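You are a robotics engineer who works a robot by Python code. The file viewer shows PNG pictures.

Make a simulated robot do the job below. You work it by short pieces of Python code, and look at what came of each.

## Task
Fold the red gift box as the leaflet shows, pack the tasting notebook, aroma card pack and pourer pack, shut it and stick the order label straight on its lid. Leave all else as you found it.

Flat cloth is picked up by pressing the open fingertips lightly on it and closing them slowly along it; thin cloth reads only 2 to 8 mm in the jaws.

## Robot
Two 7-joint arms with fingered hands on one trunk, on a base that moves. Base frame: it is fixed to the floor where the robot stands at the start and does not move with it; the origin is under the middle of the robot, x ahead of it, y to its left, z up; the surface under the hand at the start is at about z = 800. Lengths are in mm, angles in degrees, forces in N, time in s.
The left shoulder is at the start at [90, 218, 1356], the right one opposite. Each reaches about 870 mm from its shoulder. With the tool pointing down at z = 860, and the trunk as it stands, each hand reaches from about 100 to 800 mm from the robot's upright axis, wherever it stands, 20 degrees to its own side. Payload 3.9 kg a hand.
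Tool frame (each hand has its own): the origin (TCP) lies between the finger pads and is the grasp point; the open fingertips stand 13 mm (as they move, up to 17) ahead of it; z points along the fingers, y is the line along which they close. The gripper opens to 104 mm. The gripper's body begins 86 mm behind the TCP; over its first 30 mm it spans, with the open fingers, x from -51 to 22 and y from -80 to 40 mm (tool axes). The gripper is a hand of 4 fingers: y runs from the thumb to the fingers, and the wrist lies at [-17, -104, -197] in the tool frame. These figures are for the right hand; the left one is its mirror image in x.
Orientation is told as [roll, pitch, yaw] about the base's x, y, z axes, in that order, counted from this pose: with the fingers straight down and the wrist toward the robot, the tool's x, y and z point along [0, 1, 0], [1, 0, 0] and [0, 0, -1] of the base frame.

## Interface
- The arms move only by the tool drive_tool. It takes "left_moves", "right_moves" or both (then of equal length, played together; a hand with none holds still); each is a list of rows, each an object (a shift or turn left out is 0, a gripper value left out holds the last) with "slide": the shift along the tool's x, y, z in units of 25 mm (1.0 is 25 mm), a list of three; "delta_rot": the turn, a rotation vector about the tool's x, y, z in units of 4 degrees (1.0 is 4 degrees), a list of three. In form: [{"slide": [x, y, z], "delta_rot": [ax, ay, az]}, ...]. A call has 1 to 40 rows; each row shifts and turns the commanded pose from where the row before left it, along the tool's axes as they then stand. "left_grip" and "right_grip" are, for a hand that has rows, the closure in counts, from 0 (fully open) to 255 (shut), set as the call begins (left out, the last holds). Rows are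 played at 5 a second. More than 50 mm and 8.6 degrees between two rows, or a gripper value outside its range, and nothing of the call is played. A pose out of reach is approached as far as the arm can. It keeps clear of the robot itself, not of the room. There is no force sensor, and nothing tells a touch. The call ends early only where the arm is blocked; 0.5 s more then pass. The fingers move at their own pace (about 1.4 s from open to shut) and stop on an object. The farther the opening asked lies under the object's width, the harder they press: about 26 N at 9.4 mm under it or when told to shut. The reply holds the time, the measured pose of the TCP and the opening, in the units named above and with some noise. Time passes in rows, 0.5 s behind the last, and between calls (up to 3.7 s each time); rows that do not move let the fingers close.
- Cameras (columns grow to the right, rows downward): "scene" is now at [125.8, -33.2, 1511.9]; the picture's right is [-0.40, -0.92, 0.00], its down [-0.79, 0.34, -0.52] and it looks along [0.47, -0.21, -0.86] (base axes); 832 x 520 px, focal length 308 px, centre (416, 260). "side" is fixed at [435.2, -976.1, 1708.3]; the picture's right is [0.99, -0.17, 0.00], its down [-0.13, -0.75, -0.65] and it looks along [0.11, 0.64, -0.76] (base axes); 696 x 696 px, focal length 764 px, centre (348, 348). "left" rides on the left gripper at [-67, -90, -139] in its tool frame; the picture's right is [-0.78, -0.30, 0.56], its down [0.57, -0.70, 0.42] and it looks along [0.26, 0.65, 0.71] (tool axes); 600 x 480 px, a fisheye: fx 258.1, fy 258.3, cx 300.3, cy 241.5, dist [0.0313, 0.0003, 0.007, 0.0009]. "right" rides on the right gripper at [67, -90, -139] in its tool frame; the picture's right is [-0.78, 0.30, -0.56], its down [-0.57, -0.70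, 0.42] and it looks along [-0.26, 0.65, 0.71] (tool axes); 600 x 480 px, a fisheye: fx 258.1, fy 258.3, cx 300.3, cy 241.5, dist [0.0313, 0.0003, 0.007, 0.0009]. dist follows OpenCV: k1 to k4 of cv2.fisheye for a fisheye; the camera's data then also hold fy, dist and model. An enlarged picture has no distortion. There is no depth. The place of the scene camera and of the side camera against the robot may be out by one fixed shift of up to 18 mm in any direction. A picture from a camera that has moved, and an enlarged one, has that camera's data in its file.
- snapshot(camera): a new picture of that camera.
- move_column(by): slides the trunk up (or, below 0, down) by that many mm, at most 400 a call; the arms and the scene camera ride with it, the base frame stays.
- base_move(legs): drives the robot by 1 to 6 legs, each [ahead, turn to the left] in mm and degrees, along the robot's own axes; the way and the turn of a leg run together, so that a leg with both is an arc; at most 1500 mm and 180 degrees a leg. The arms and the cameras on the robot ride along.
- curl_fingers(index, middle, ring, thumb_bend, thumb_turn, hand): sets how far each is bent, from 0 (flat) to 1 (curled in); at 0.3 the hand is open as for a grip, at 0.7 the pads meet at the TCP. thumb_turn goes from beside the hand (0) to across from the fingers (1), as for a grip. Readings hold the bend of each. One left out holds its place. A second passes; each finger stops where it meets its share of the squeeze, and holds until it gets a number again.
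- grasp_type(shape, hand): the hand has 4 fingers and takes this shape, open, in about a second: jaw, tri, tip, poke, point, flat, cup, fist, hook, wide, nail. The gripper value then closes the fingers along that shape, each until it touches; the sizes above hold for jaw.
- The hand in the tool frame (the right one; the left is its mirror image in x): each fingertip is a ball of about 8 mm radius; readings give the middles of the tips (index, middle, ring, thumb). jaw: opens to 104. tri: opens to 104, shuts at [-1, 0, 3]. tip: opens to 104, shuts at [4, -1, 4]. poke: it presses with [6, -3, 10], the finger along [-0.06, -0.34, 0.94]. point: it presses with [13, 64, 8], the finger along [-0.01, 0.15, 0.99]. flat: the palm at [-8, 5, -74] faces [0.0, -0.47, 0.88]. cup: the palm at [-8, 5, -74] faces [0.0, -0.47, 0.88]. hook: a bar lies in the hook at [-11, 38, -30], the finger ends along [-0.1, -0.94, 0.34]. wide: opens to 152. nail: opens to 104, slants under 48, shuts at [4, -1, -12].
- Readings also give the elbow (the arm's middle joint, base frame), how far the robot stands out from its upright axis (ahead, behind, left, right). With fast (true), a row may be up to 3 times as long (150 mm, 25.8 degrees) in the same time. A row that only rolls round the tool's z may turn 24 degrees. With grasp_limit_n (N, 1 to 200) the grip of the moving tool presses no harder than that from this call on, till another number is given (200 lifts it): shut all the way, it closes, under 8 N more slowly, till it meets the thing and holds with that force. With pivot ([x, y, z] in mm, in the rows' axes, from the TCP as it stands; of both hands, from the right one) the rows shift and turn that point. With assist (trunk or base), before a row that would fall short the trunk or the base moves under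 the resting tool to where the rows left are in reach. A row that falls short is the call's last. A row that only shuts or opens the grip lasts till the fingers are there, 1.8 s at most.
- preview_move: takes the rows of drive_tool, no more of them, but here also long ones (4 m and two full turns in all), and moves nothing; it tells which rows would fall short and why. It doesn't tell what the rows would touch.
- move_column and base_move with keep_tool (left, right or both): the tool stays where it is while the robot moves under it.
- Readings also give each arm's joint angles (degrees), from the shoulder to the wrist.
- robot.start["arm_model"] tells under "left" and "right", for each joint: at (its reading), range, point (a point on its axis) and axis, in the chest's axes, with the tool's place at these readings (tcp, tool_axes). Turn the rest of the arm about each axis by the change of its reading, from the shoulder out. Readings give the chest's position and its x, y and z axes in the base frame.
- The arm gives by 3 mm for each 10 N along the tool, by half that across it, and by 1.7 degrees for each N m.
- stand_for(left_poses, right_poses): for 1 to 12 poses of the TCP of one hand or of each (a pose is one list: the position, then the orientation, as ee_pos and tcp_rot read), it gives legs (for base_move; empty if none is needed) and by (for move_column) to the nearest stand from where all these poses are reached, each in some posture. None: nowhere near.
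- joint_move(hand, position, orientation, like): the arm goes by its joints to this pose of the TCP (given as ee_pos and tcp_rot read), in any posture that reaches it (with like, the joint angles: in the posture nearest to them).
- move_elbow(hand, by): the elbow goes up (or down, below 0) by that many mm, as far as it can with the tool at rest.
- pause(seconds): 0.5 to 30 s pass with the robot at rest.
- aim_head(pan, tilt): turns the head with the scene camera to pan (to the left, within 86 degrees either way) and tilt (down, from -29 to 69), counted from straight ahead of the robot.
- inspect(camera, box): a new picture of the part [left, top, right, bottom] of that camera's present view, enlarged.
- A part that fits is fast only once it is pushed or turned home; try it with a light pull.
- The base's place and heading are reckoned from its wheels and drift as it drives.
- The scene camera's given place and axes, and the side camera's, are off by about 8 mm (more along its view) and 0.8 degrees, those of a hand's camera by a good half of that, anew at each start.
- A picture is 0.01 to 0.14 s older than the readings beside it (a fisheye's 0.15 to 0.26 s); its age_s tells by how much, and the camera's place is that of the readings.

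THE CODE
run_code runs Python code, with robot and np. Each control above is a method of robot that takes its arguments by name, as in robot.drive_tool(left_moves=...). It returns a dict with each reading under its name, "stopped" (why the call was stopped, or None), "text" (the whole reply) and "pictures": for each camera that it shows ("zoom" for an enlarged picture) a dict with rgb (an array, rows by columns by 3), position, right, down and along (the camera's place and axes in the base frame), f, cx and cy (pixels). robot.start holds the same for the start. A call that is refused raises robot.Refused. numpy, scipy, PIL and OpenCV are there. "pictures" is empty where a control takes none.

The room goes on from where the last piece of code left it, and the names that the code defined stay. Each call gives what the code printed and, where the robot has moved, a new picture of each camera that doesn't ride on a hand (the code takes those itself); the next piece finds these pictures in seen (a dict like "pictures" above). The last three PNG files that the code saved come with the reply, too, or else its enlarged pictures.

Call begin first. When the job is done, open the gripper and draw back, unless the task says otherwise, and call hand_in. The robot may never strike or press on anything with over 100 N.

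Request:
begin()

```text
The code runs in /workdir/runs/start0.
t: 0.0
left_ee_pos: [603.6, -49.2, 1097.6]
left_tcp_rot: [0.0, 0.0, 0.0]
left_gripper_width: 103.9
left_shape: jaw
left_bend: [0.3, 0.3, 0.3, 0.3, 0.98]
left_fingertips: [[-11.8, 58.3, 2.7], [11.8, 59.6, 3.5], [35.2, 59.8, 0.2], [0.3, -59.5, 0.9]]
left_joint angles: [80.2, 34.1, -71.0, 83.6, -128.3, 74.4, -110.3]
left_elbow: [372.9, 282.7, 1333.6]
right_ee_pos: [343.3, -388.8, 1006.2]
right_tcp_rot: [0.0, -0.1, 0.1]
right_gripper_width: 103.5
right_shape: jaw
right_bend: [0.3, 0.3, 0.3, 0.3, 0.98]
right_fingertips: [[11.8, 59.5, 3.2], [-10.6, 60.1, 4.9], [-34.6, 59.6, 0.2], [-0.7, -60.6, 1.1]]
right_joint angles: [-45.2, 40.3, 14.7, 143.0, 35.4, -59.0, 14.1]
right_elbow: [-111.6, -398.1, 1186.1]
trunk travel left (down, up): [-792.0, 148.0]
robot x, y, heading: [0.2, 0.9, 0.1]
stands out: [682.0, 235.0, 348.0, 471.0]
chest position: [-1.0, 0.3, 1339.6]
chest axes: [[1.0, 0.0, -0.0001], [0.0, 1.0, 0.0001], [0.0001, -0.0001, 1.0]]
head pan, tilt: [-23.6, 59.0]
at 0 s; pictures: scene, side
```

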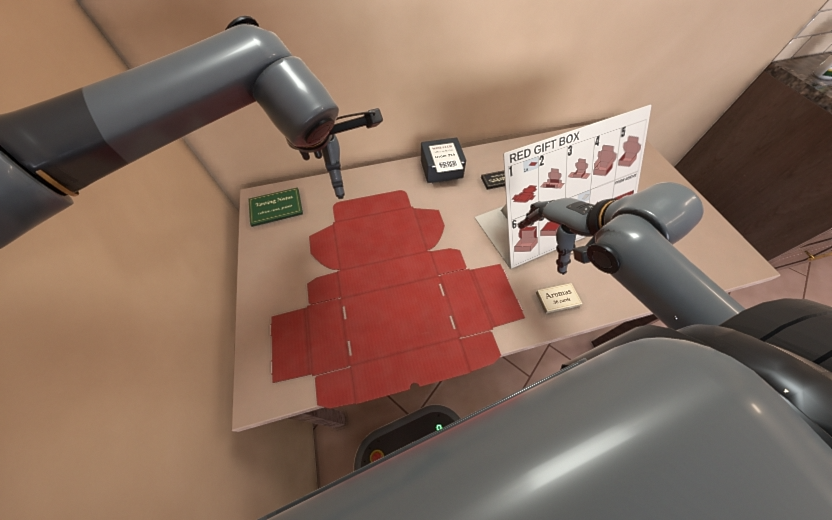

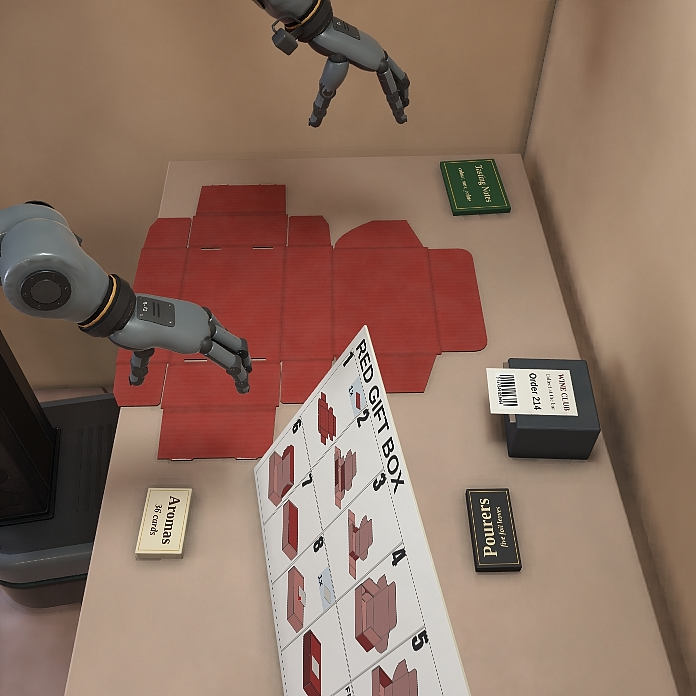

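```python
from PIL import Image
import json
def save(p,name):
    Image.fromarray(p['rgb']).save(name)
print(robot.start.keys())
print(robot.start['arm_model'])
r=robot.inspect(camera='scene',box=[490,95,670,275]); save(r['pictures']['zoom'],'a.png')
r=robot.snapshot(camera='right'); save(r['pictures']['right'],'b.png')
print({k:v for k,v in r['pictures']['right'].items() if k!='rgb'})
r=robot.snapshot(camera='left'); save(r['pictures']['left'],'c.png')
print(r['text'])
```

```text
dict_keys(['stopped', 'text', 't', 'left_ee_pos', 'left_tcp_rot', 'left_gripper_width', 'left_shape', 'left_bend', 'left_fingertips', 'left_joint angles', 'left_elbow', 'right_ee_pos', 'right_tcp_rot', 'right_gripper_width', 'right_shape', 'right_bend', 'right_fingertips', 'right_joint angles', 'right_elbow', 'trunk travel left (down, up)', 'robot x, y, heading', 'stands out', 'chest position', 'chest axes', 'head pan, tilt', 'pictures', 'arm_model'])
{'left': {'at': [80.21, 34.05, -71.01, 83.58, -128.31, 74.37, -110.31], 'range': [[-66.0, 170.0], [-23.0, 147.0], [-147.0, 147.0], [2.0, 144.0], [-164.0, 164.0], [-115.0, 115.0], [-172.0, 172.0]], 'point': [[69.8, 153.7, 0.1], [90.1, 218.2, 16.3], [171.9, 246.4, 10.3], [372.5, 284.1, -4.0], [446.1, 198.3, -7.5], [499.4, -32.4, -45.3], [532.6, -32.4, -89.2]], 'axis': [[0.0, -0.9554, -0.2954], [0.17, -0.2911, 0.9415], [-0.9431, -0.3253, 0.0697], [-0.0677, -0.0176, -0.9976], [-0.429, 0.9032, 0.0132], [0.7487, 0.3474, 0.5646], [-0.6022, 0.0005, 0.7983]], 'slides': [False, False, False, False, False, False, False], 'tcp': [604.0, -49.3, -241.8], 'tool_axes': [[0.0001, 1.0, -0.0006], [1.0, -0.0001, 0.0005], [0.0005, -0.0006, -1.0]]}, 'right': {'at': [-45.22, 40.26, 14.72, 143.02, 35.44, -59.02, 14.05], 'range': [[-66.0, 170.0], [-23.0, 147.0], [-147.0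, 147.0], [2.0, 144.0], [-164.0, 164.0], [-115.0, 115.0], [-172.0, 172.0]], 'point': [[69.8, -153.4, 0.1], [55.2, -221.1, 5.9], [-1.4, -270.2, -37.8], [-111.2, -396.9, -155.1], [1.3, -393.9, -166.7], [238.9, -405.4, -137.0], [272.0, -405.4, -180.9]], 'axis': [[0.0, -0.9553, 0.2956], [-0.7045, 0.2098, 0.6779], [-0.6529, -0.566, -0.5033], [0.09, -0.7178, 0.6904], [0.974, 0.2083, 0.0896], [0.194, -0.97, 0.1462], [0.6019, 0.0, -0.7985]], 'slides': [False, False, False, False, False, False, False], 'tcp': [343.4, -388.6, -333.5], 'tool_axes': [[0.0, 1.0, -0.0001], [1.0, 0.0, 0.0002], [0.0002, -0.0001, -1.0]]}}
{'position': array([ 255.1, -320.5, 1144.7]), 'right': array([ 0.2954, -0.7772,  0.5556]), 'down': array([-0.7018, -0.5711, -0.4258]), 'along': array([ 0.6483, -0.2642, -0.7141]), 'f': 258.1, 'cx': 300.3, 'cy': 241.5, 'fy': 258.3, 'dist': array([0.0313, 0.0003, 0.007 , 0.0009]), 'model': 'fisheye', 'age_s': 0.197}
taken
at 0 s; pictures: a.png, b.png, c.png
```

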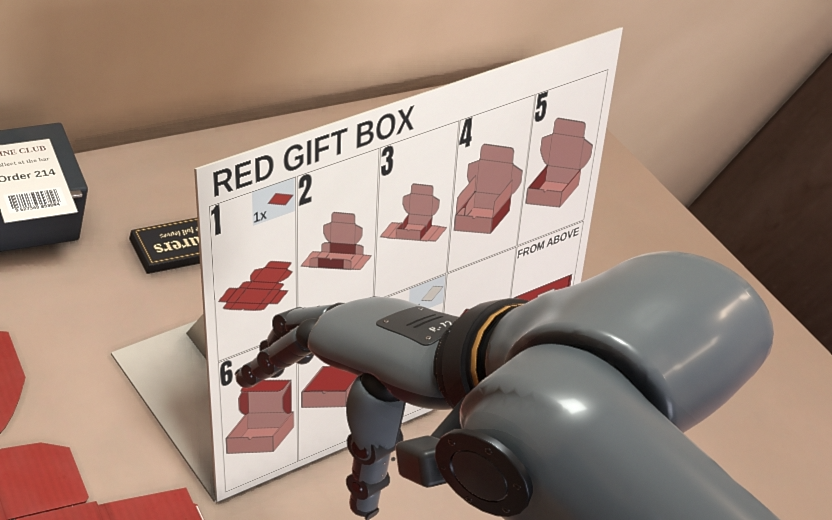

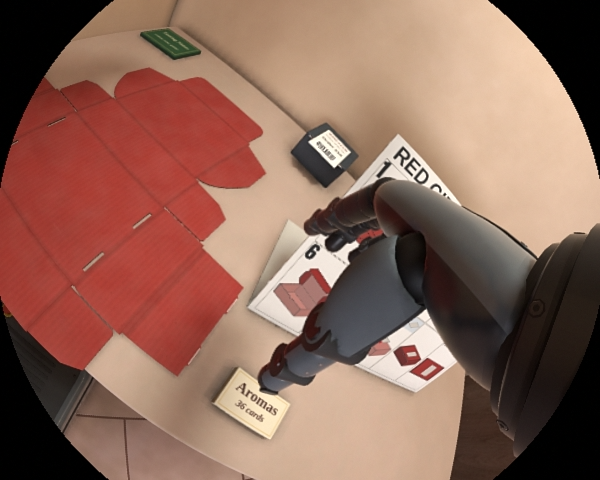

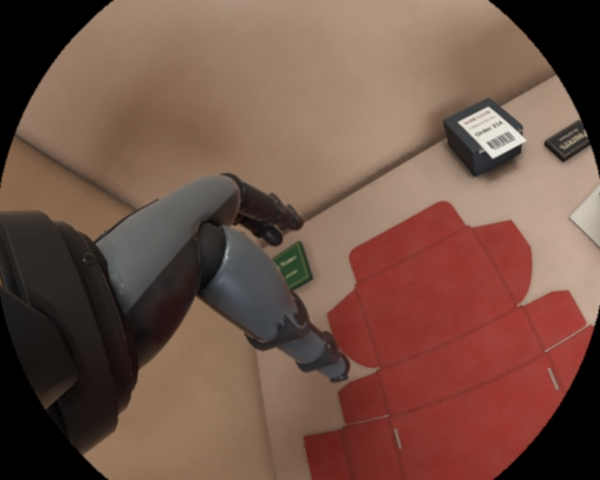

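```python
import cv2
from scipy.spatial.transform import Rotation as Ro, Slerp
np.set_printoptions(precision=1,suppress=True,linewidth=160)
R0=np.array([[0,1,0],[1,0,0],[0,0,-1.]]).T
def rpy2R(rpy): return Ro.from_euler('xyz',rpy,degrees=True).as_matrix()@R0
def R2rpy(R): return Ro.from_matrix(R@R0.T).as_euler('xyz',degrees=True)
S={'last':robot.start}
def upd(r):
    if 'left_ee_pos' in r: S['last']=r
    return r
def pose(h):
    r=S['last']; return np.array(r[h+'_ee_pos'],float), rpy2R(r[h+'_tcp_rot'])
def ray(p,u,v):
    if p.get('model')=='fisheye':
        K=np.array([[p['f'],0,p['cx']],[0,p['fy'],p['cy']],[0,0,1.]])
        x,y=cv2.fisheye.undistortPoints(np.array([[[u,v]]],float),K,np.array(p['dist'],float))[0,0]
    else:
        x=(u-p['cx'])/p['f']; y=(v-p['cy'])/p['f']
    d=np.array(p['along'])+x*np.array(p['right'])+y*np.array(p['down'])
    return np.array(p['position'],float), d/np.linalg.norm(d)
def onz(p,u,v,z=800):
    o,d=ray(p,u,v); return o+d*(z-o[2])/d[2]
def proj(p,X):
    X=np.atleast_2d(np.array(X,float))-np.array(p['position'])
    c=np.stack([X@np.array(p['right']),X@np.array(p['down']),X@np.array(p['along'])],1)
    if p.get('model')=='fisheye':
        r=np.hypot(c[:,0],c[:,1]); th=np.arctan2(r,c[:,2]); k=p['dist']
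        td=th*(1+k[0]*th**2+k[1]*th**4+k[2]*th**6+k[3]*th**8)
        return np.stack([p['cx']+p['f']*td*c[:,0]/np.maximum(r,1e-9),p['cy']+p['fy']*td*c[:,1]/np.maximum(r,1e-9)],1)
    return np.stack([p['cx']+p['f']*c[:,0]/c[:,2],p['cy']+p['f']*c[:,1]/c[:,2]],1)
def tri(*rays):
    A=np.zeros((3,3));b=np.zeros(3)
    for o,d in rays:
        M=np.eye(3)-np.outer(d,d);A+=M;b+=M@o
    X=np.linalg.solve(A,b)
    return X,[float(np.linalg.norm(np.cross(X-o,d))) for o,d in rays]
sc=robot.start['pictures']['scene']; sd=robot.start['pictures']['side']
pairs={'leaf top-left':((504,153),(366,325)),'leaf bot-left':((511,269),(254,470)),'table far left':((241,187),(523,154)),'table near left':((232,431),(169,161)),
'L flap far':((272,316),(285,185)),'L flap near':((273,383),(202,186)),'R flap far':((500,264),(273,458)),'R flap near':((524,317),(158,459))}
for k,(a,b) in pairs.items():
    print(k,tri(ray(sc,*a),ray(sd,*b)),onz(sc,*a),onz(sd,*b))
print(robot.start['pictures'].keys())
```

```text
leaf top-left (array([ 547. , -418.6, 1068.1]), [6.474775941025873, 6.474775941025991]) [ 788.5 -650.9  800. ] [ 602.1 -178.2  800. ]
leaf bot-left (array([ 395.8, -420.2,  805.1]), [6.237408662166547, 6.237408662166599]) [ 391.5 -424.5  800. ] [ 401.4 -414.4  800. ]
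table far left (array([979.5, 192.9, 811.5]), [5.806193613979963, 5.806193613979804]) [984.9 193.2 800. ] [992.5 215.8 800. ]
table near left (array([299.1, 297.1, 807.9]), [4.170809080487297, 4.170809080487438]) [297.1 298.5 800. ] [301.3 311.9 800. ]
L flap far (array([511.8, 179.6, 810.9]), [4.725210978627305, 4.725210978627482]) [512.7 180.4 800. ] [516.6 198.5 800. ]
L flap near (array([358. , 205.1, 809.8]), [4.952380780082673, 4.9523807800825175]) [356.4 206.  800. ] [361.3 222.3 800. ]
R flap far (array([ 422.8, -403.7,  801.3]), [6.8658534135208535, 6.865853413520644]) [ 416.4 -405.9  800. ] [ 429.1 -399.7  800. ]
R flap near (array([ 268.3, -377.6,  803. ]), [4.323142147227984, 4.323142147227954]) [ 264.8 -380.4  800. ] [ 271.9 -374.2  800. ]
dict_keys(['scene', 'right', 'left', 'side'])
at 0 s; pictures: none, as the robot has not moved
```

```python
C={h:pose(h) for h in ('left','right')}   # commanded poses
def sync(h=None):
    for k in ([h] if h else ['left','right']): C[k]=pose(k)
def interp(P0,P1,n):
    sl=Slerp([0,1],Ro.from_matrix([P0[1],P1[1]]))
    return [(P0[0]+(P1[0]-P0[0])*t, sl(t).as_matrix()) for t in np.arange(1,n+1)/n]
def nsteps(P0,P1,v,w):
    d=np.linalg.norm(P1[0]-P0[0]); a=np.degrees(Ro.from_matrix(P0[1].T@P1[1]).magnitude())
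    return max(1,int(np.ceil(d/v)),int(np.ceil(a/w)))
def mk(P,cur):
    p,R=P
    p=cur[0] if p is None else np.array(p,float)
    if R is None: R=cur[1]
    R=np.array(R,float)
    if R.shape==(3,): R=rpy2R(R)
    return (p,R)
def torows(P0,seq):
    rows=[];p,R=P0
    for q,Q in seq:
        rows.append({'slide':(R.T@(q-p)/25).tolist(),'delta_rot':(np.degrees(Ro.from_matrix(R.T@Q).as_rotvec())/4).tolist()})
        p,R=q,Q
    return rows
def expand(h,wps,v,w):
    cur=C[h];seq=[]
    for P in wps:
        P=mk(P,cur); seq+=interp(cur,P,nsteps(cur,P,v,w)); cur=P
    return seq
def err(h):
    p,R=pose(h); return p-C[h][0], np.degrees(Ro.from_matrix(R@C[h][1].T).as_rotvec())
def play(seqs,grips={},verbose=True,**kw):
    n=max(len(s) for s in seqs.values())
    seqs={h:s+[s[-1]]*(n-len(s)) for h,s in seqs.items()}
    for i in range(0,n,40):
        a=dict(kw)
        for h,s in seqs.items():
            a[h+'_moves']=torows(C[h],s[i:i+40])
            if i==0 and grips.get(h) is not None: a[h+'_grip']=int(grips[h])
        r=upd(robot.drive_tool(**a))
        for h,s in seqs.items(): C[h]=s[i:i+40][-1]
        if r['stopped']:
            print('STOPPED',r['stopped']); 
            for h in seqs: print(h,'wanted',C[h][0],'is',pose(h)[0],R2rpy(pose(h)[1])); sync(h)
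            return r
    if verbose:
        for h in seqs: print(h,np.array(r[h+'_ee_pos']),np.array(r[h+'_tcp_rot']),'err',*err(h),'w',r[h+'_gripper_width'],'t',r['t'])
    return r
def go(h,*wps,v=30,w=6,grip=None,**kw):
    return play({h:expand(h,wps,v,w)},{h:grip},**kw)
def prev(h,*wps):
    cur=C[h];seq=[]
    for P in wps:
        P=mk(P,cur);seq+=interp(cur,P,nsteps(cur,P,4000,90));cur=P
    r=robot.preview_move(**{h+'_moves':torows(C[h],seq)});print(r['text']);return r
def snap(cam,name=None):
    p=robot.snapshot(camera=cam)['pictures'][cam]
    if name: save(p,name)
    return p
def zoom(cam,box,name=None):
    p=robot.inspect(camera=cam,box=[int(b) for b in box])['pictures']['zoom']
    if name: save(p,name)
    return p
r=go('right',([400,-200,1150],None))
print(r['text'])
z=zoom('scene',[490,95,670,275],'a.png')
```

```text
right [ 352.4 -363.5 1023.6] [0.1 0.  0.1] err [ -47.6 -163.5 -126.4] [0.1 0.1 0. ] w 103.6 t 1.3
t: 1.3
left_ee_pos: [604.2, -49.3, 1098.4]
left_tcp_rot: [0.0, 0.0, 0.0]
left_gripper_width: 103.9
left_shape: jaw
left_bend: [0.3, 0.3, 0.3, 0.3, 0.98]
left_fingertips: [[-11.8, 58.3, 2.7], [11.8, 59.6, 3.5], [35.2, 59.8, 0.2], [0.3, -59.5, 0.9]]
left_joint angles: [79.5, 33.8, -70.7, 83.5, -129.0, 74.4, -110.4]
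left_elbow: [371.8, 282.9, 1334.2]
right_ee_pos: [352.4, -363.5, 1023.6]
right_tcp_rot: [0.1, 0.0, 0.1]
right_gripper_width: 103.6
right_shape: jaw
right_bend: [0.3, 0.3, 0.3, 0.3, 0.98]
right_fingertips: [[11.8, 59.5, 3.2], [-10.6, 60.1, 4.9], [-34.6, 59.8, -0.4], [-0.7, -60.6, 1.1]]
right_joint angles: [-65.2, 77.7, 19.8, 143.6, 24.3, -37.0, 55.3]
right_elbow: [-59.2, -489.7, 1352.6]
right hand out of reach, approached as far as the arm can: row 2 (row 2: joint 1, 4 at its end (1 is at the shoulder); short by 22.0 mm and 0.0 degrees)
right joints allow a turn about the tool's z of: [0.0, -230.0]
trunk travel left (down, up): [-792.0, 148.0]
robot x, y, heading: [0.2, 0.9, 0.1]
stands out: [682.0, 235.0, 348.0, 564.0]
chest position: [-0.7, -0.4, 1343.6]
chest axes: [[1.0, 0.0002, -0.0001], [-0.0002, 1.0, 0.0003], [0.0001, -0.0003, 1.0]]
head pan, tilt: [-23.6, 59.0]
at 1 s; pictures: scene, side, a.png
```

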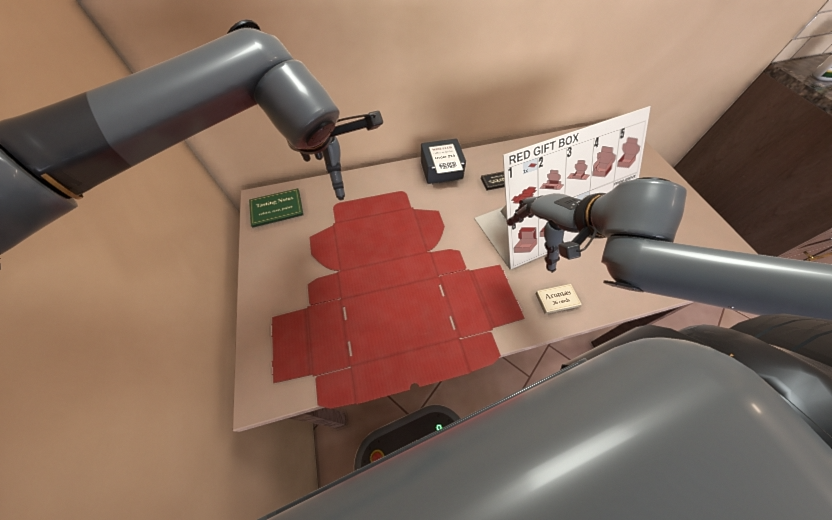

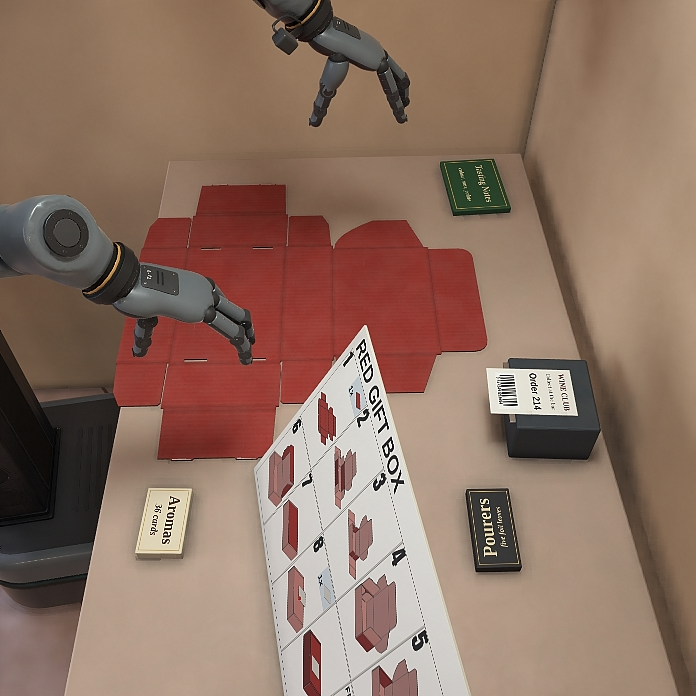

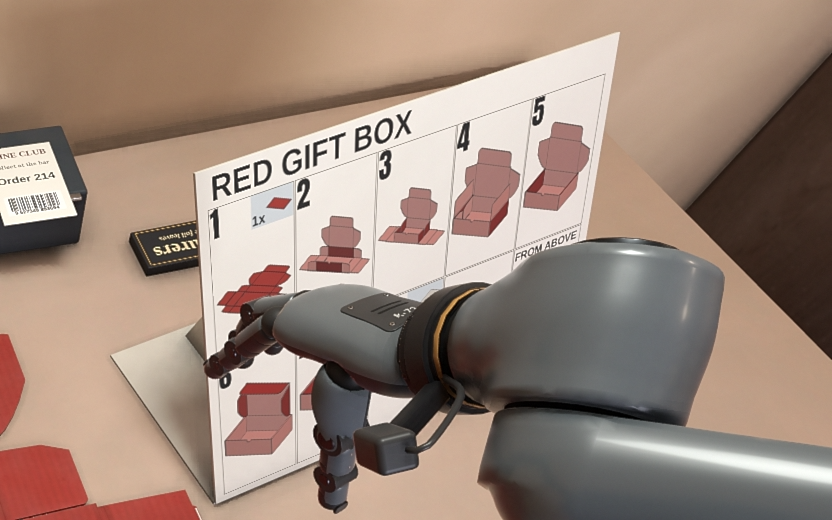

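```python
sync()
AM=robot.start['arm_model']
def chest():
    r=S['last']; return np.array(r['chest position'],float), np.array(r['chest axes'],float).T
def fk(h,q,ch=None,full=False):
    m=AM[h]; R=np.eye(3); t=np.zeros(3); pts=[];axs=[]
    for i in range(7):
        a=np.array(m['axis'][i]);a=a/np.linalg.norm(a);p=np.array(m['point'][i])
        pts.append(R@p+t);axs.append(R@a)
        Ri=Ro.from_rotvec(a*np.radians(q[i]-m['at'][i])).as_matrix()
        t=t+R@(p-Ri@p);R=R@Ri
    cp,cR=ch if ch is not None else chest()
    P=cR@(R@np.array(m['tcp'])+t)+cp; Q=cR@R@np.array(m['tool_axes']).T
    if full: return P,Q,np.array(pts)@cR.T+cp,np.array(axs)@cR.T
    return P,Q
print(fk('right',S['last']['right_joint angles']),pose('right'))
_play=play
def play(seqs,grips={},verbose=True,**kw):
    n=max(len(s) for s in seqs.values())
    seqs={h:s+[s[-1]]*(n-len(s)) for h,s in seqs.items()}
    for i in range(0,n,40):
        a=dict(kw)
        for h,s in seqs.items():
            a[h+'_moves']=torows(C[h],s[i:i+40])
            if i==0 and grips.get(h) is not None: a[h+'_grip']=int(grips[h])
        r=upd(robot.drive_tool(**a))
        for h,s in seqs.items(): C[h]=s[i:i+40][-1]
        short=[l for l in r['text'].split('\n') if 'out of reach' in l or 'short' in l or 'blocked' in l]
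        if r['stopped'] or short:
            print('STOPPED',r['stopped'],short); 
            for h in seqs: print(h,'wanted',C[h][0],'is',pose(h)[0],R2rpy(pose(h)[1]),r[h+'_joint angles']); sync(h)
            raise RuntimeError('move stopped')
    if verbose:
        for h in seqs: print(h,np.array(r[h+'_ee_pos']),np.array(r[h+'_tcp_rot']),'err',*err(h),'w',r[h+'_gripper_width'],'t',r['t'])
    return r
prev('right',([400,-300,1020],None),([450,-200,1000],None))
```

```text
(array([ 349.9, -362.6, 1024.4]), array([[-0.,  1., -0.],
       [ 1.,  0.,  0.],
       [ 0., -0., -1.]])) (array([ 352.4, -363.5, 1023.6]), array([[-0.,  1., -0.],
       [ 1.,  0.,  0.],
       [ 0., -0., -1.]]))
every row is in reach
right fingertips at the last pose, as now bent (base frame): [[510.0, -188.0, 997.0], [511.0, -211.0, 996.0], [511.0, -235.0, 1000.0], [391.0, -200.0, 999.0]]
at 1 s; pictures: scene, side
```

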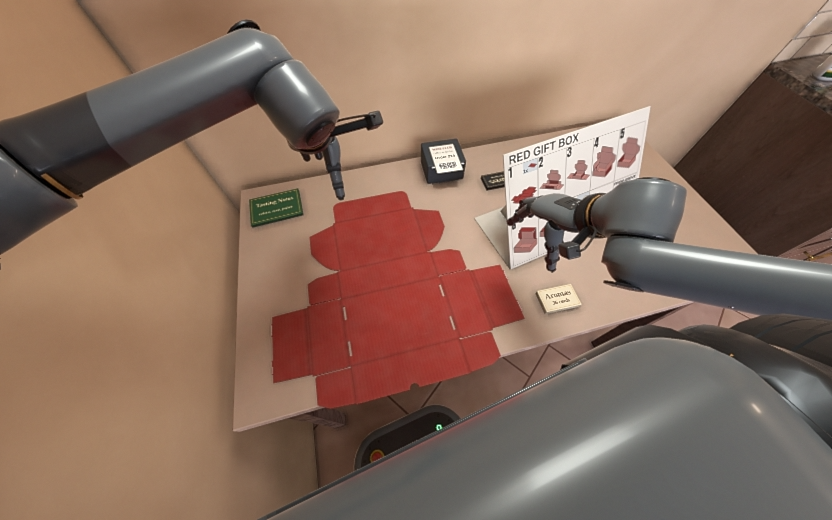

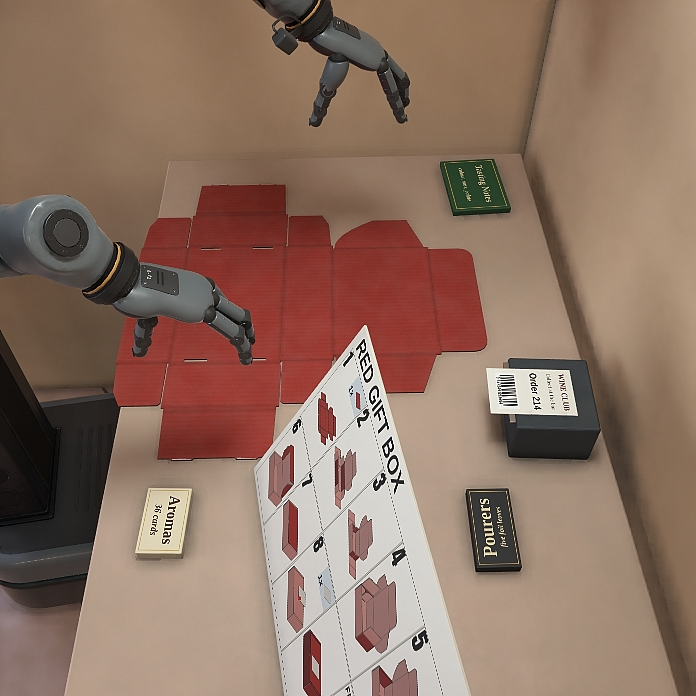

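```python
r=go('right',([390,-280,1020],None),([450,-170,1000],None))
print(r['right_joint angles'],r['right_elbow'])
z=zoom('scene',[490,95,670,275],'a.png')
```

```text
STOPPED None ['right hand out of reach, approached as far as the arm can: row 9 (row 9: joint 1, 2 at its end (1 is at the shoulder); short by 25.0 mm and 0.0 degrees)']
right wanted [ 450. -170. 1000.] is [ 437.4 -191.1 1005.1] [0.1 0.  0.1] [-66.1, 147.0, 26.5, 133.3, 10.2, -42.1, 131.5]
Traceback (most recent call last):
  File "code5", line 2, in <module>
    r=go('right',([390,-280,1020],None),([450,-170,1000],None))
  File "code3", line 49, in go
    return play({h:expand(h,wps,v,w)},{h:grip},**kw)
  File "code4", line 33, in play
    raise RuntimeError('move stopped')
RuntimeError: move stopped
at 4 s; pictures: scene, side
```

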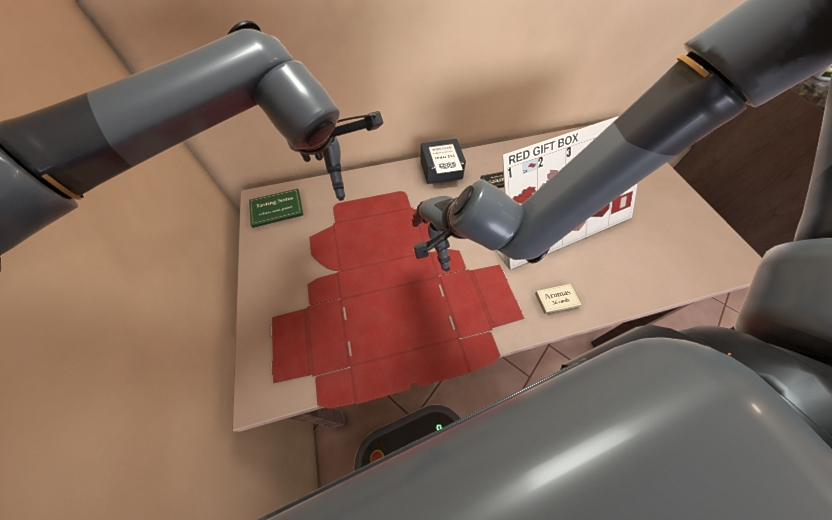

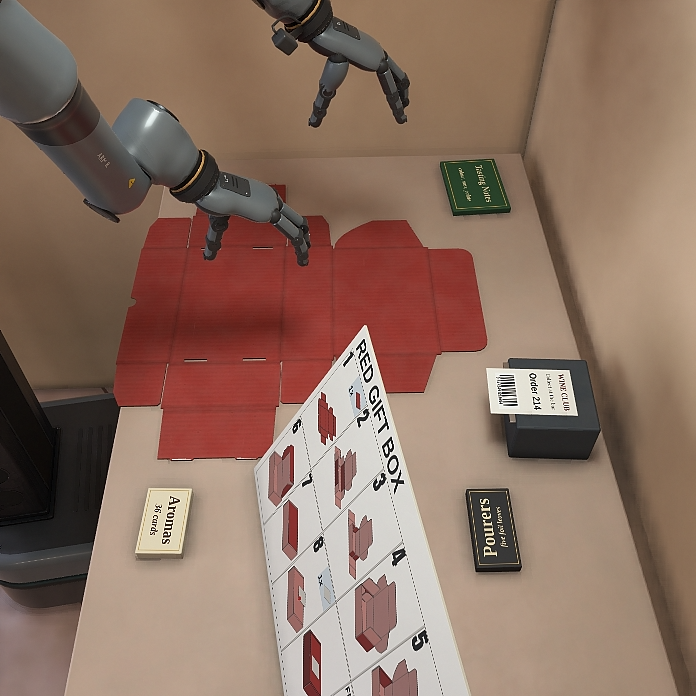

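```python
from scipy.optimize import least_squares
def rod(a,th):
    K=np.array([[0,-a[2],a[1]],[a[2],0,-a[0]],[-a[1],a[0],0]]);return np.eye(3)+np.sin(th)*K+(1-np.cos(th))*K@K
MD={h:dict(ax=[np.array(a)/np.linalg.norm(a) for a in AM[h]['axis']],pt=[np.array(p) for p in AM[h]['point']],at=np.array(AM[h]['at']),rng=np.array(AM[h]['range']),tcp=np.array(AM[h]['tcp']),T=np.array(AM[h]['tool_axes']).T) for h in AM}
def fk(h,q,ch=None,full=False):
    m=MD[h]; R=np.eye(3); t=np.zeros(3); pts=[];axs=[]
    for i in range(7):
        a=m['ax'][i];p=m['pt'][i]
        pts.append(R@p+t);axs.append(R@a)
        Ri=rod(a,np.radians(q[i]-m['at'][i]))
        t=t+R@(p-Ri@p);R=R@Ri
    cp,cR=ch if ch is not None else chest()
    P=cR@(R@m['tcp']+t)+cp; Q=cR@R@m['T']
    if full: return P,Q,np.array(pts)@cR.T+cp,np.array(axs)@cR.T
    return P,Q
def ik(h,P,q0,ch=None,it=80,center=0.3):
    rng=MD[h]['rng']; q=np.clip(np.array(q0,float),rng[:,0],rng[:,1]); mid=rng.mean(1); half=(rng[:,1]-rng[:,0])/2
    for k in range(it):
        p,R,pts,axs=fk(h,q,ch,True)
        e=np.r_[P[0]-p,200*cv2.Rodrigues(P[1]@R.T)[0].ravel()]
        J=np.vstack([np.cross(axs,p-pts).T,200*axs.T])
        n=np.linalg.norm(e)
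        if n>100: e=e*100/n
        Jp=J.T@np.linalg.inv(J@J.T+100*np.eye(6))
        u=(q-mid)/half
        g=-center*u**3*(1 if k<it-10 else 0)
        N=np.eye(7)-np.linalg.pinv(J)@J
        q=np.clip(q+np.degrees(Jp@e+N@g*0.5),rng[:,0],rng[:,1])
    p,R,pts,axs=fk(h,q,ch,True)
    e=np.linalg.norm(np.r_[P[0]-p,200*cv2.Rodrigues(P[1]@R.T)[0].ravel()])
    return q,e,float(np.min(np.minimum(q-rng[:,0],rng[:,1]-q))),pts
def iks(h,P,n=14,ch=None,seed=0,pr=True):
    rs=np.random.RandomState(seed);rng=MD[h]['rng'];out=[]
    for k in range(n):
        q,e,mg,pts=ik(h,P,rs.uniform(rng[:,0]*0.7,rng[:,1]*0.7),ch)
        if e<2 and not any(np.abs(q-o[0]).max()<15 for o in out): out.append((q,mg,pts))
    out.sort(key=lambda o:-o[1])
    if pr:
        for q,mg,pts in out: print(q,'margin %.0f'%mg,'elbow',pts[3],'wrist',pts[5])
    return out
iks('right',mk(([437,-191,1005],[0,0,0]),None));
print()
iks('right',mk(([450,-170,1000],[0,0,60]),None));
print()
iks('left',mk(([450,50,1000],[0,0,-60]),None));
```

```text
[  51.2   83.9  -70.7  131.5 -142.    58.5 -102.2] margin 13 elbow [ 200.4 -489.2 1349.7] wrist [ 332.5 -207.8 1201.5]
[ -8.8  35.8 -28.4 136.2   2.6 -79.8  42.1] margin 8 elbow [  49.2 -382.4 1100.2] wrist [ 332.5 -207.8 1201.5]
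[ -2.2  53.5 -35.7 137.8   8.5 -75.4  58.2] margin 6 elbow [  83.1 -447.  1156.9] wrist [ 332.5 -207.8 1201.5]
[-66.  147.   26.6 133.6  10.4 -42.5 131.4] margin 0 elbow [ 239.5 -408.8 1471. ] wrist [ 332.8 -207.8 1201.9]

[   7.1   56.6  -18.9  109.  -103.3   60.8  142.9] margin 29 elbow [ 127.9 -458.9 1181.2] wrist [ 412.3 -268.9 1196.5]
[  5.8  59.4 -26.  129.5  63.2 -59.5 -13.9] margin 15 elbow [ 120.3 -465.8 1189. ] wrist [ 412.3 -268.9 1196.5]

[  13.7   35.2  -23.3  110.3 -125.4   71.1  155. ] margin 17 elbow [ 166.6  374.3 1115.2] wrist [ 412.3  148.8 1196.6]
[ 18.3  45.4 -43.  127.4  45.3 -64.6   1.9] margin 17 elbow [ 179.3  407.1 1146.9] wrist [ 412.4  148.9 1196.6]
[ 113.7   47.2 -134.8  110.8 -125.8    1.6 -122. ] margin 12 elbow [ 335.2  308.2 1490.8] wrist [ 412.3  148.9 1196.6]
at 4 s; pictures: none, as the robot has not moved
```

```python
r=upd(robot.move_elbow(hand='right',by=-380)); print(r['text']); sync()
z=zoom('scene',[490,95,670,275],'a.png')
```

```text
t: 4.3
left_ee_pos: [604.5, -51.0, 1097.0]
left_tcp_rot: [0.0, 0.0, 0.0]
left_gripper_width: 103.9
left_shape: jaw
left_bend: [0.3, 0.3, 0.3, 0.3, 0.98]
left_fingertips: [[-11.8, 58.3, 2.7], [11.8, 59.6, 3.5], [35.2, 59.8, 0.2], [0.3, -59.5, 0.9]]
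left_joint angles: [79.5, 33.7, -70.7, 83.4, -129.1, 74.3, -110.4]
left_elbow: [371.8, 282.9, 1334.2]
right_ee_pos: [437.5, -190.9, 1004.9]
right_tcp_rot: [0.1, 0.0, 0.1]
right_gripper_width: 103.6
right_shape: jaw
right_bend: [0.3, 0.3, 0.3, 0.3, 0.98]
right_fingertips: [[11.8, 59.5, 3.2], [-10.6, 60.1, 4.9], [-34.6, 59.8, -0.4], [-0.7, -60.6, 1.1]]
right_joint angles: [-66.2, 146.9, 26.4, 133.3, 10.1, -42.1, 131.5]
right_elbow: [242.2, -406.4, 1472.2]
right hand out of reach, approached as far as the arm can: row 1
trunk travel left (down, up): [-796.0, 144.0]
robot x, y, heading: [0.2, 0.9, 0.1]
stands out: [682.0, 235.0, 348.0, 486.0]
chest position: [-0.3, -1.2, 1343.6]
chest axes: [[1.0, 0.0, 0.0], [0.0, 1.0, 0.0004], [0.0, -0.0004, 1.0]]
head pan, tilt: [-23.6, 59.0]
at 4 s; pictures: scene, side, a.png
```

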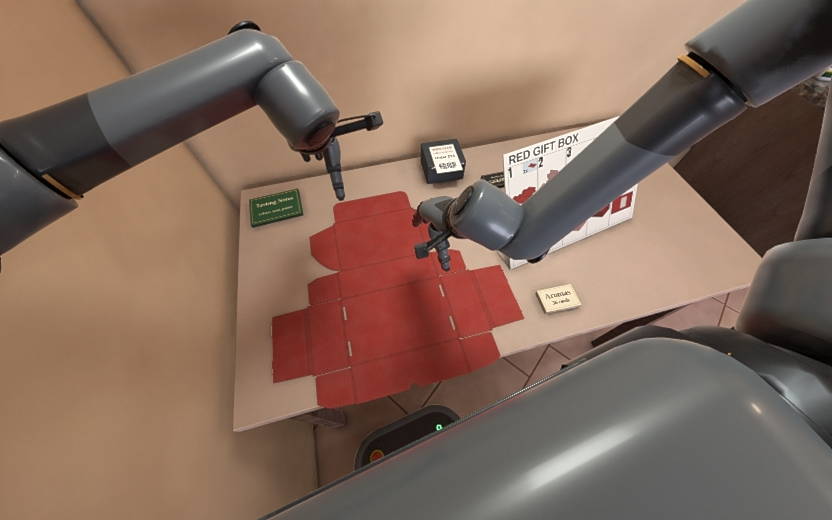

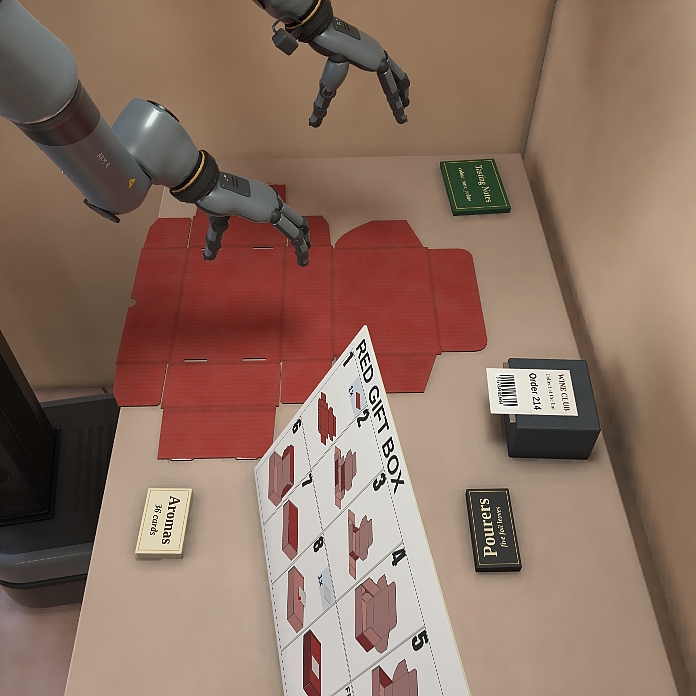

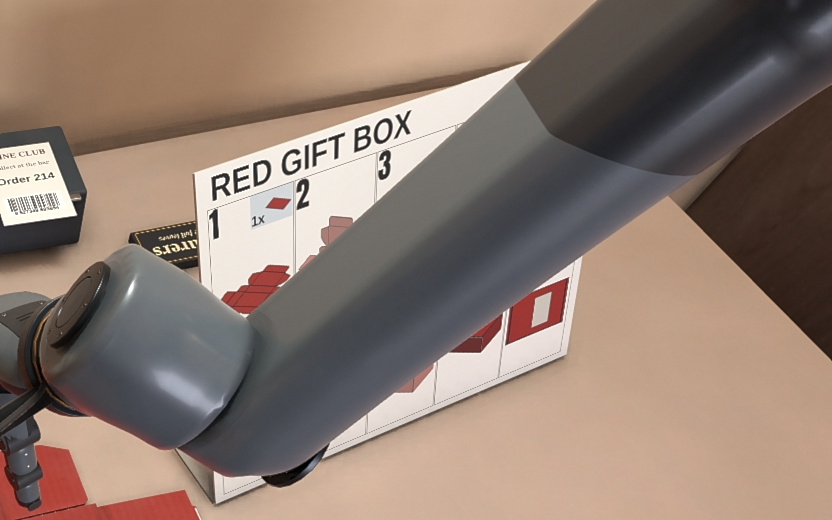

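```python
def jpath(h,q1,n=8):
    q0=np.array(S['last'][h+'_joint angles'])
    for t in np.linspace(0,1,n):
        p,R,pts,_=fk(h,q0+(np.array(q1)-q0)*t,None,True); print('%.2f'%t,p,R2rpy(R),'wr',pts[5],'el',pts[3])
def jmove(h,p,rpy,like):
    r=upd(robot.joint_move(hand=h,position=[float(x) for x in p],orientation=[float(x) for x in rpy],like=[float(x) for x in like]))
    sync(h); print(h,pose(h)[0],R2rpy(pose(h)[1]),r[h+'_joint angles'],r['stopped'],'t',r['t']); return r
P=mk(([400,-130,960],[0,0,20]),None)
o=iks('right',P)
q,e,mg,pts=ik('right',P,[-8.8,35.8,-28.4,136.2,2.6,-79.8,42.1]);print(q,e,mg)
jpath('right',q)
```

```text
[  44.1   75.6  -71.4  131.  -149.7   51.5 -115.1] margin 13 elbow [ 212.8 -478.9 1303.4] wrist [ 307.6 -181.5 1156.5]
[-12.5  36.6 -36.8 134.9   3.4 -67.8  29. ] margin 9 elbow [  28.  -381.5 1102.6] wrist [ 307.6 -181.5 1156.5]
[  0.1  56.5 -48.9 136.2   5.6 -62.   50.4] margin 8 elbow [  89.5 -452.7 1165.1] wrist [ 307.6 -181.5 1156.5]
[ -23.1    4.4   -4.2  130.4 -163.7   73.   160.2] margin 0 elbow [ -21.6 -240.4 1067.1] wrist [ 307.6 -181.5 1156.5]
[ -3.   52.7 -45.9 135.9   5.4 -63.3  46.1] 1.7288250917028504e-13 8.057530524405081
0.00 [ 437.9 -192.6 1003.6] [ 0.1  0.1 -0. ] wr [ 333.9 -209.6 1200.4] el [ 239.8 -408.9 1470.4]
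0.14 [ 461.4 -294.7 1034.3] [-8.  -5.6 -4.7] wr [ 339.5 -273.8 1220.1] el [ 181.5 -451.  1475.3]
0.29 [ 454.2 -368.3 1046.3] [-12.8  -7.8  -8.9] wr [ 329.8 -321.5 1225.7] el [ 123.9 -484.2 1454.9]
0.43 [ 433.2 -402.9 1033.9] [-14.3  -6.9 -11.4] wr [ 315.1 -346.1 1214.6] el [  76.  -505.8 1411.4]
0.57 [ 413.9 -392.8 1003.6] [-13.1  -3.7 -10.7] wr [ 304.3 -343.5 1191.7] el [  45.1 -513.6 1350.4]
0.71 [ 404.5 -338.3  970.6] [-9.5 -0.1 -5.4] wr [ 301.7 -312.5 1167.1] el [  35.2 -505.9 1280.4]
0.86 [ 403.2 -246.4  951.9] [-4.6  1.8  5. ] wr [ 305.4 -256.2 1152.3] el [  46.6 -481.7 1210.8]
1.00 [ 400. -130.  960.] [-0.  0. 20.] wr [ 307.6 -181.5 1156.5] el [  76.1 -441.5 1150.8]
at 4 s; pictures: none, as the robot has not moved
```

```python
q0=np.array(S['last']['right_joint angles']);q1=q
mids=[]
for t in (0.33,0.66):
    qs=q0+(q1-q0)*t
    Pm=mk(([450,-200,1000],[0,0,0]),None)
    qq,e,mg,pts=ik('right',Pm,qs,center=0);print(qq,e,mg,pts[3]);mids.append(qq)
def jp(h,qa,qb,n=5):
    for t in np.linspace(0,1,n):
        p,R,pts,_=fk(h,qa+(qb-qa)*t,None,True); print('%.2f'%t,p,R2rpy(R),'wr',pts[5],'el',pts[3])
jp('right',q0,mids[0]);jp('right',mids[0],mids[1]);jp('right',mids[1],q1)
```

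```text
[-66.  147.   26.  130.6   9.6 -39.8 132.1] 6.135761844617354 0.0 [ 239.9 -408.5 1470.9]
[  5.9  65.6 -42.9 136.4  13.1 -69.1  68.4] 2.9673135796061134e-13 7.590810664843218 [ 114.8 -478.1 1209.1]
0.00 [ 437.9 -192.6 1003.6] [ 0.1  0.1 -0. ] wr [ 333.9 -209.6 1200.4] el [ 239.8 -408.9 1470.4]
0.25 [ 441.9 -194.7 1003.6] [ 0.1 -0.  -0.1] wr [ 337.2 -211.7 1200.1] el [ 239.9 -408.8 1470.5]
0.50 [ 445.8 -196.9 1003.7] [ 0.2 -0.2 -0.2] wr [ 340.6 -213.8 1199.8] el [ 239.9 -408.7 1470.7]
0.75 [ 449.8 -199.  1003.8] [ 0.2 -0.4 -0.3] wr [ 343.9 -216.  1199.6] el [ 239.9 -408.6 1470.8]
1.00 [ 453.7 -201.2 1004. ] [ 0.2 -0.6 -0.4] wr [ 347.2 -218.2 1199.4] el [ 239.9 -408.5 1470.9]
0.00 [ 453.7 -201.2 1004. ] [ 0.2 -0.6 -0.4] wr [ 347.2 -218.2 1199.4] el [ 239.9 -408.5 1470.9]
0.25 [ 485.1 -352.6 1064.9] [ -9.6 -11.  -11.3] wr [ 351.  -309.4 1237.9] el [ 148.8 -467.7 1473.6]
0.50 [ 463.6 -411.7 1062.7] [-10.4 -11.7 -19.1] wr [ 335.6 -347.1 1233.8] el [  80.4 -506.1 1410.3]
0.75 [ 451.5 -354.3 1018.8] [ -6.1  -5.4 -16.9] wr [ 335.5 -314.7 1205.4] el [  67.1 -512.4 1307.9]
1.00 [ 450. -200. 1000.] [ 0. -0.  0.] wr [ 345.5 -216.8 1196.5] el [ 114.8 -478.1 1209.1]
0.00 [ 450. -200. 1000.] [ 0. -0.  0.] wr [ 345.5 -216.8 1196.5] el [ 114.8 -478.1 1209.1]
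0.25 [ 437.  -182.5  987.1] [-0.1  0.6  5.2] wr [ 336.5 -208.4 1184.7] el [ 106.4 -470.3 1193.2]
0.50 [ 424.2 -165.   976.2] [-0.   0.8 10.3] wr [ 327.  -199.7 1174.1] el [  97.2 -461.6 1178.1]
0.75 [ 411.8 -147.4  967.1] [ 0.   0.6 15.3] wr [ 317.4 -190.7 1164.7] el [  87.  -452.  1163.9]
1.00 [ 400. -130.  960.] [-0.  0. 20.] wr [ 307.6 -181.5 1156.5] el [  76.1 -441.5 1150.8]
at 4 s; pictures: none, as the robot has not moved
```

```python
r=upd(robot.move_column(by=130)); sync(); print(r['chest position'],pose('right')[0])
P=mk(([420,-110,1090],[0,0,20]),None)
q,e,mg,pts=ik('right',P,[-8.8,35.8,-28.4,136.2,2.6,-79.8,42.1]);print(q,e,mg)
jpath('right',q)
r=jmove('right',P[0],[0,0,20],q)
z=zoom('scene',[470,150,650,300],'a.png')
```

```text
[0.9, 0.3, 1473.5] [ 439.3 -192.1 1132.5]
[  1.2  47.6 -47.  132.5   6.1 -66.1  44.8] 1.7112135109858138e-13 11.493230681585374
0.00 [ 440.5 -191.2 1134.4] [ 0.  0. -0.] wr [ 336.1 -208.1 1331. ] el [ 240.6 -408.  1600. ]
0.14 [ 469.9 -300.5 1170. ] [-8.3 -6.7 -5.6] wr [ 344.8 -276.4 1353.3] el [ 179.  -451.8 1604.7]
0.29 [ 464.2 -379.9 1184.1] [-13.   -9.5 -10.7] wr [ 336.3 -327.4 1359.4] el [ 119.1 -485.6 1581.2]
0.43 [ 443.4 -416.8 1169.6] [-14.4  -8.6 -13.9] wr [ 322.8 -353.3 1346.4] el [  71.2 -506.6 1532.4]
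0.57 [ 425.7 -404.  1134.5] [-13.   -4.9 -13.5] wr [ 314.6 -348.8 1320.1] el [  43.4 -511.9 1465.6]
0.71 [ 419.9 -341.8 1097.4] [-9.3 -0.7 -7.9] wr [ 316.2 -312.2 1292.8] el [  39.7 -499.7 1391.1]
0.86 [ 422.4 -238.6 1078.1] [-4.2  1.7  3.5] wr [ 324.  -246.9 1278.3] el [  59.3 -469.2 1320.1]
1.00 [ 420. -110. 1090.] [-0.  0. 20.] wr [ 327.6 -161.5 1286.5] el [  96.9 -421.2 1262.8]
right [ 419.6 -109.7 1089.1] [-0.2  0.2 20.1] [1.1, 46.9, -46.8, 132.2, 6.1, -66.4, 44.0] None t 10.1
at 10 s; pictures: scene, side, a.png
```

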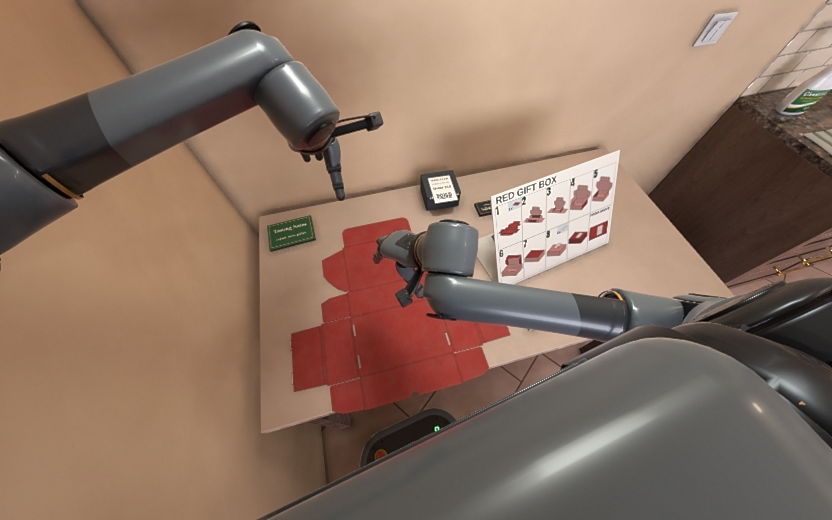

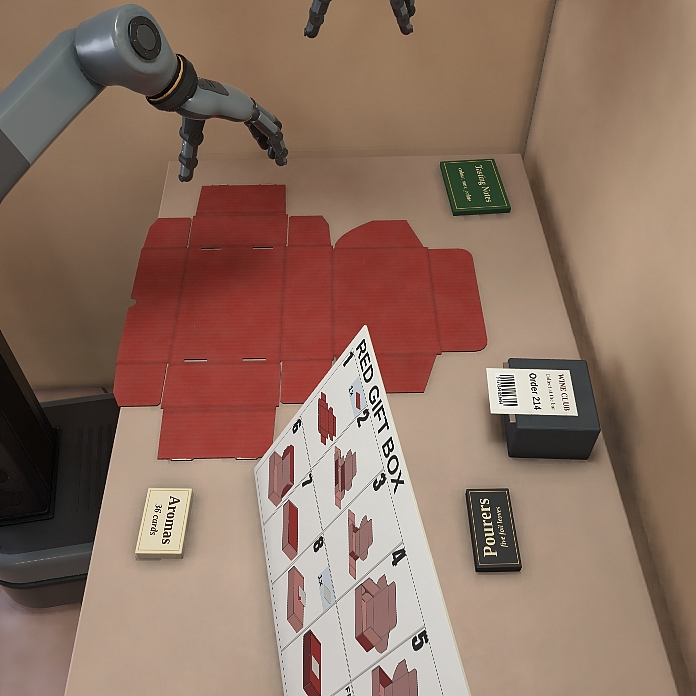

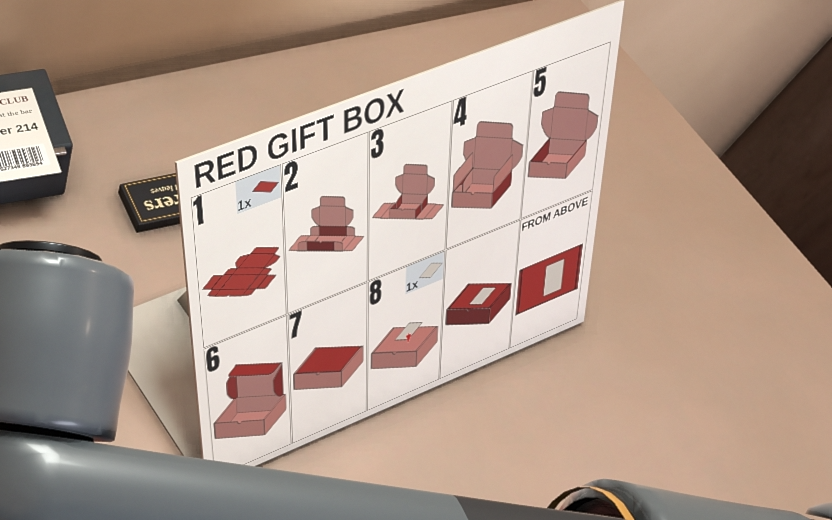

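```python
z=zoom('scene',[485,145,625,290]); print(z['rgb'].shape, z['f'])
z1=zoom('scene',[485,145,625,232]); z2=zoom('scene',[485,205,625,292])
s=seen['scene']
# leaflet corners in scene px
cs=np.array([[491.3,196],[619.3,150],[608.5,243],[501,286]])
def topx(z,uv):
    o,d=ray(s,*uv); return proj(z,o+d*1000)[0]
W,H=1700,1200
outs=[]
for zz in (z1,z2):
    M=cv2.getPerspectiveTransform(np.float32([topx(zz,c) for c in cs]),np.float32([[0,0],[W,0],[W,H],[0,H]]))
    outs.append(cv2.warpPerspective(zz['rgb'],M,(W,H),flags=cv2.INTER_CUBIC))
m=outs[0].sum(2)>0
m=cv2.erode(m.astype(np.uint8),np.ones((15,15)))>0
im=np.where(m[...,None],outs[0],outs[1])
Image.fromarray(im).save('a.png')
```

```text
(520, 832, 3) 1102.6
at 10 s; pictures: a.png
```

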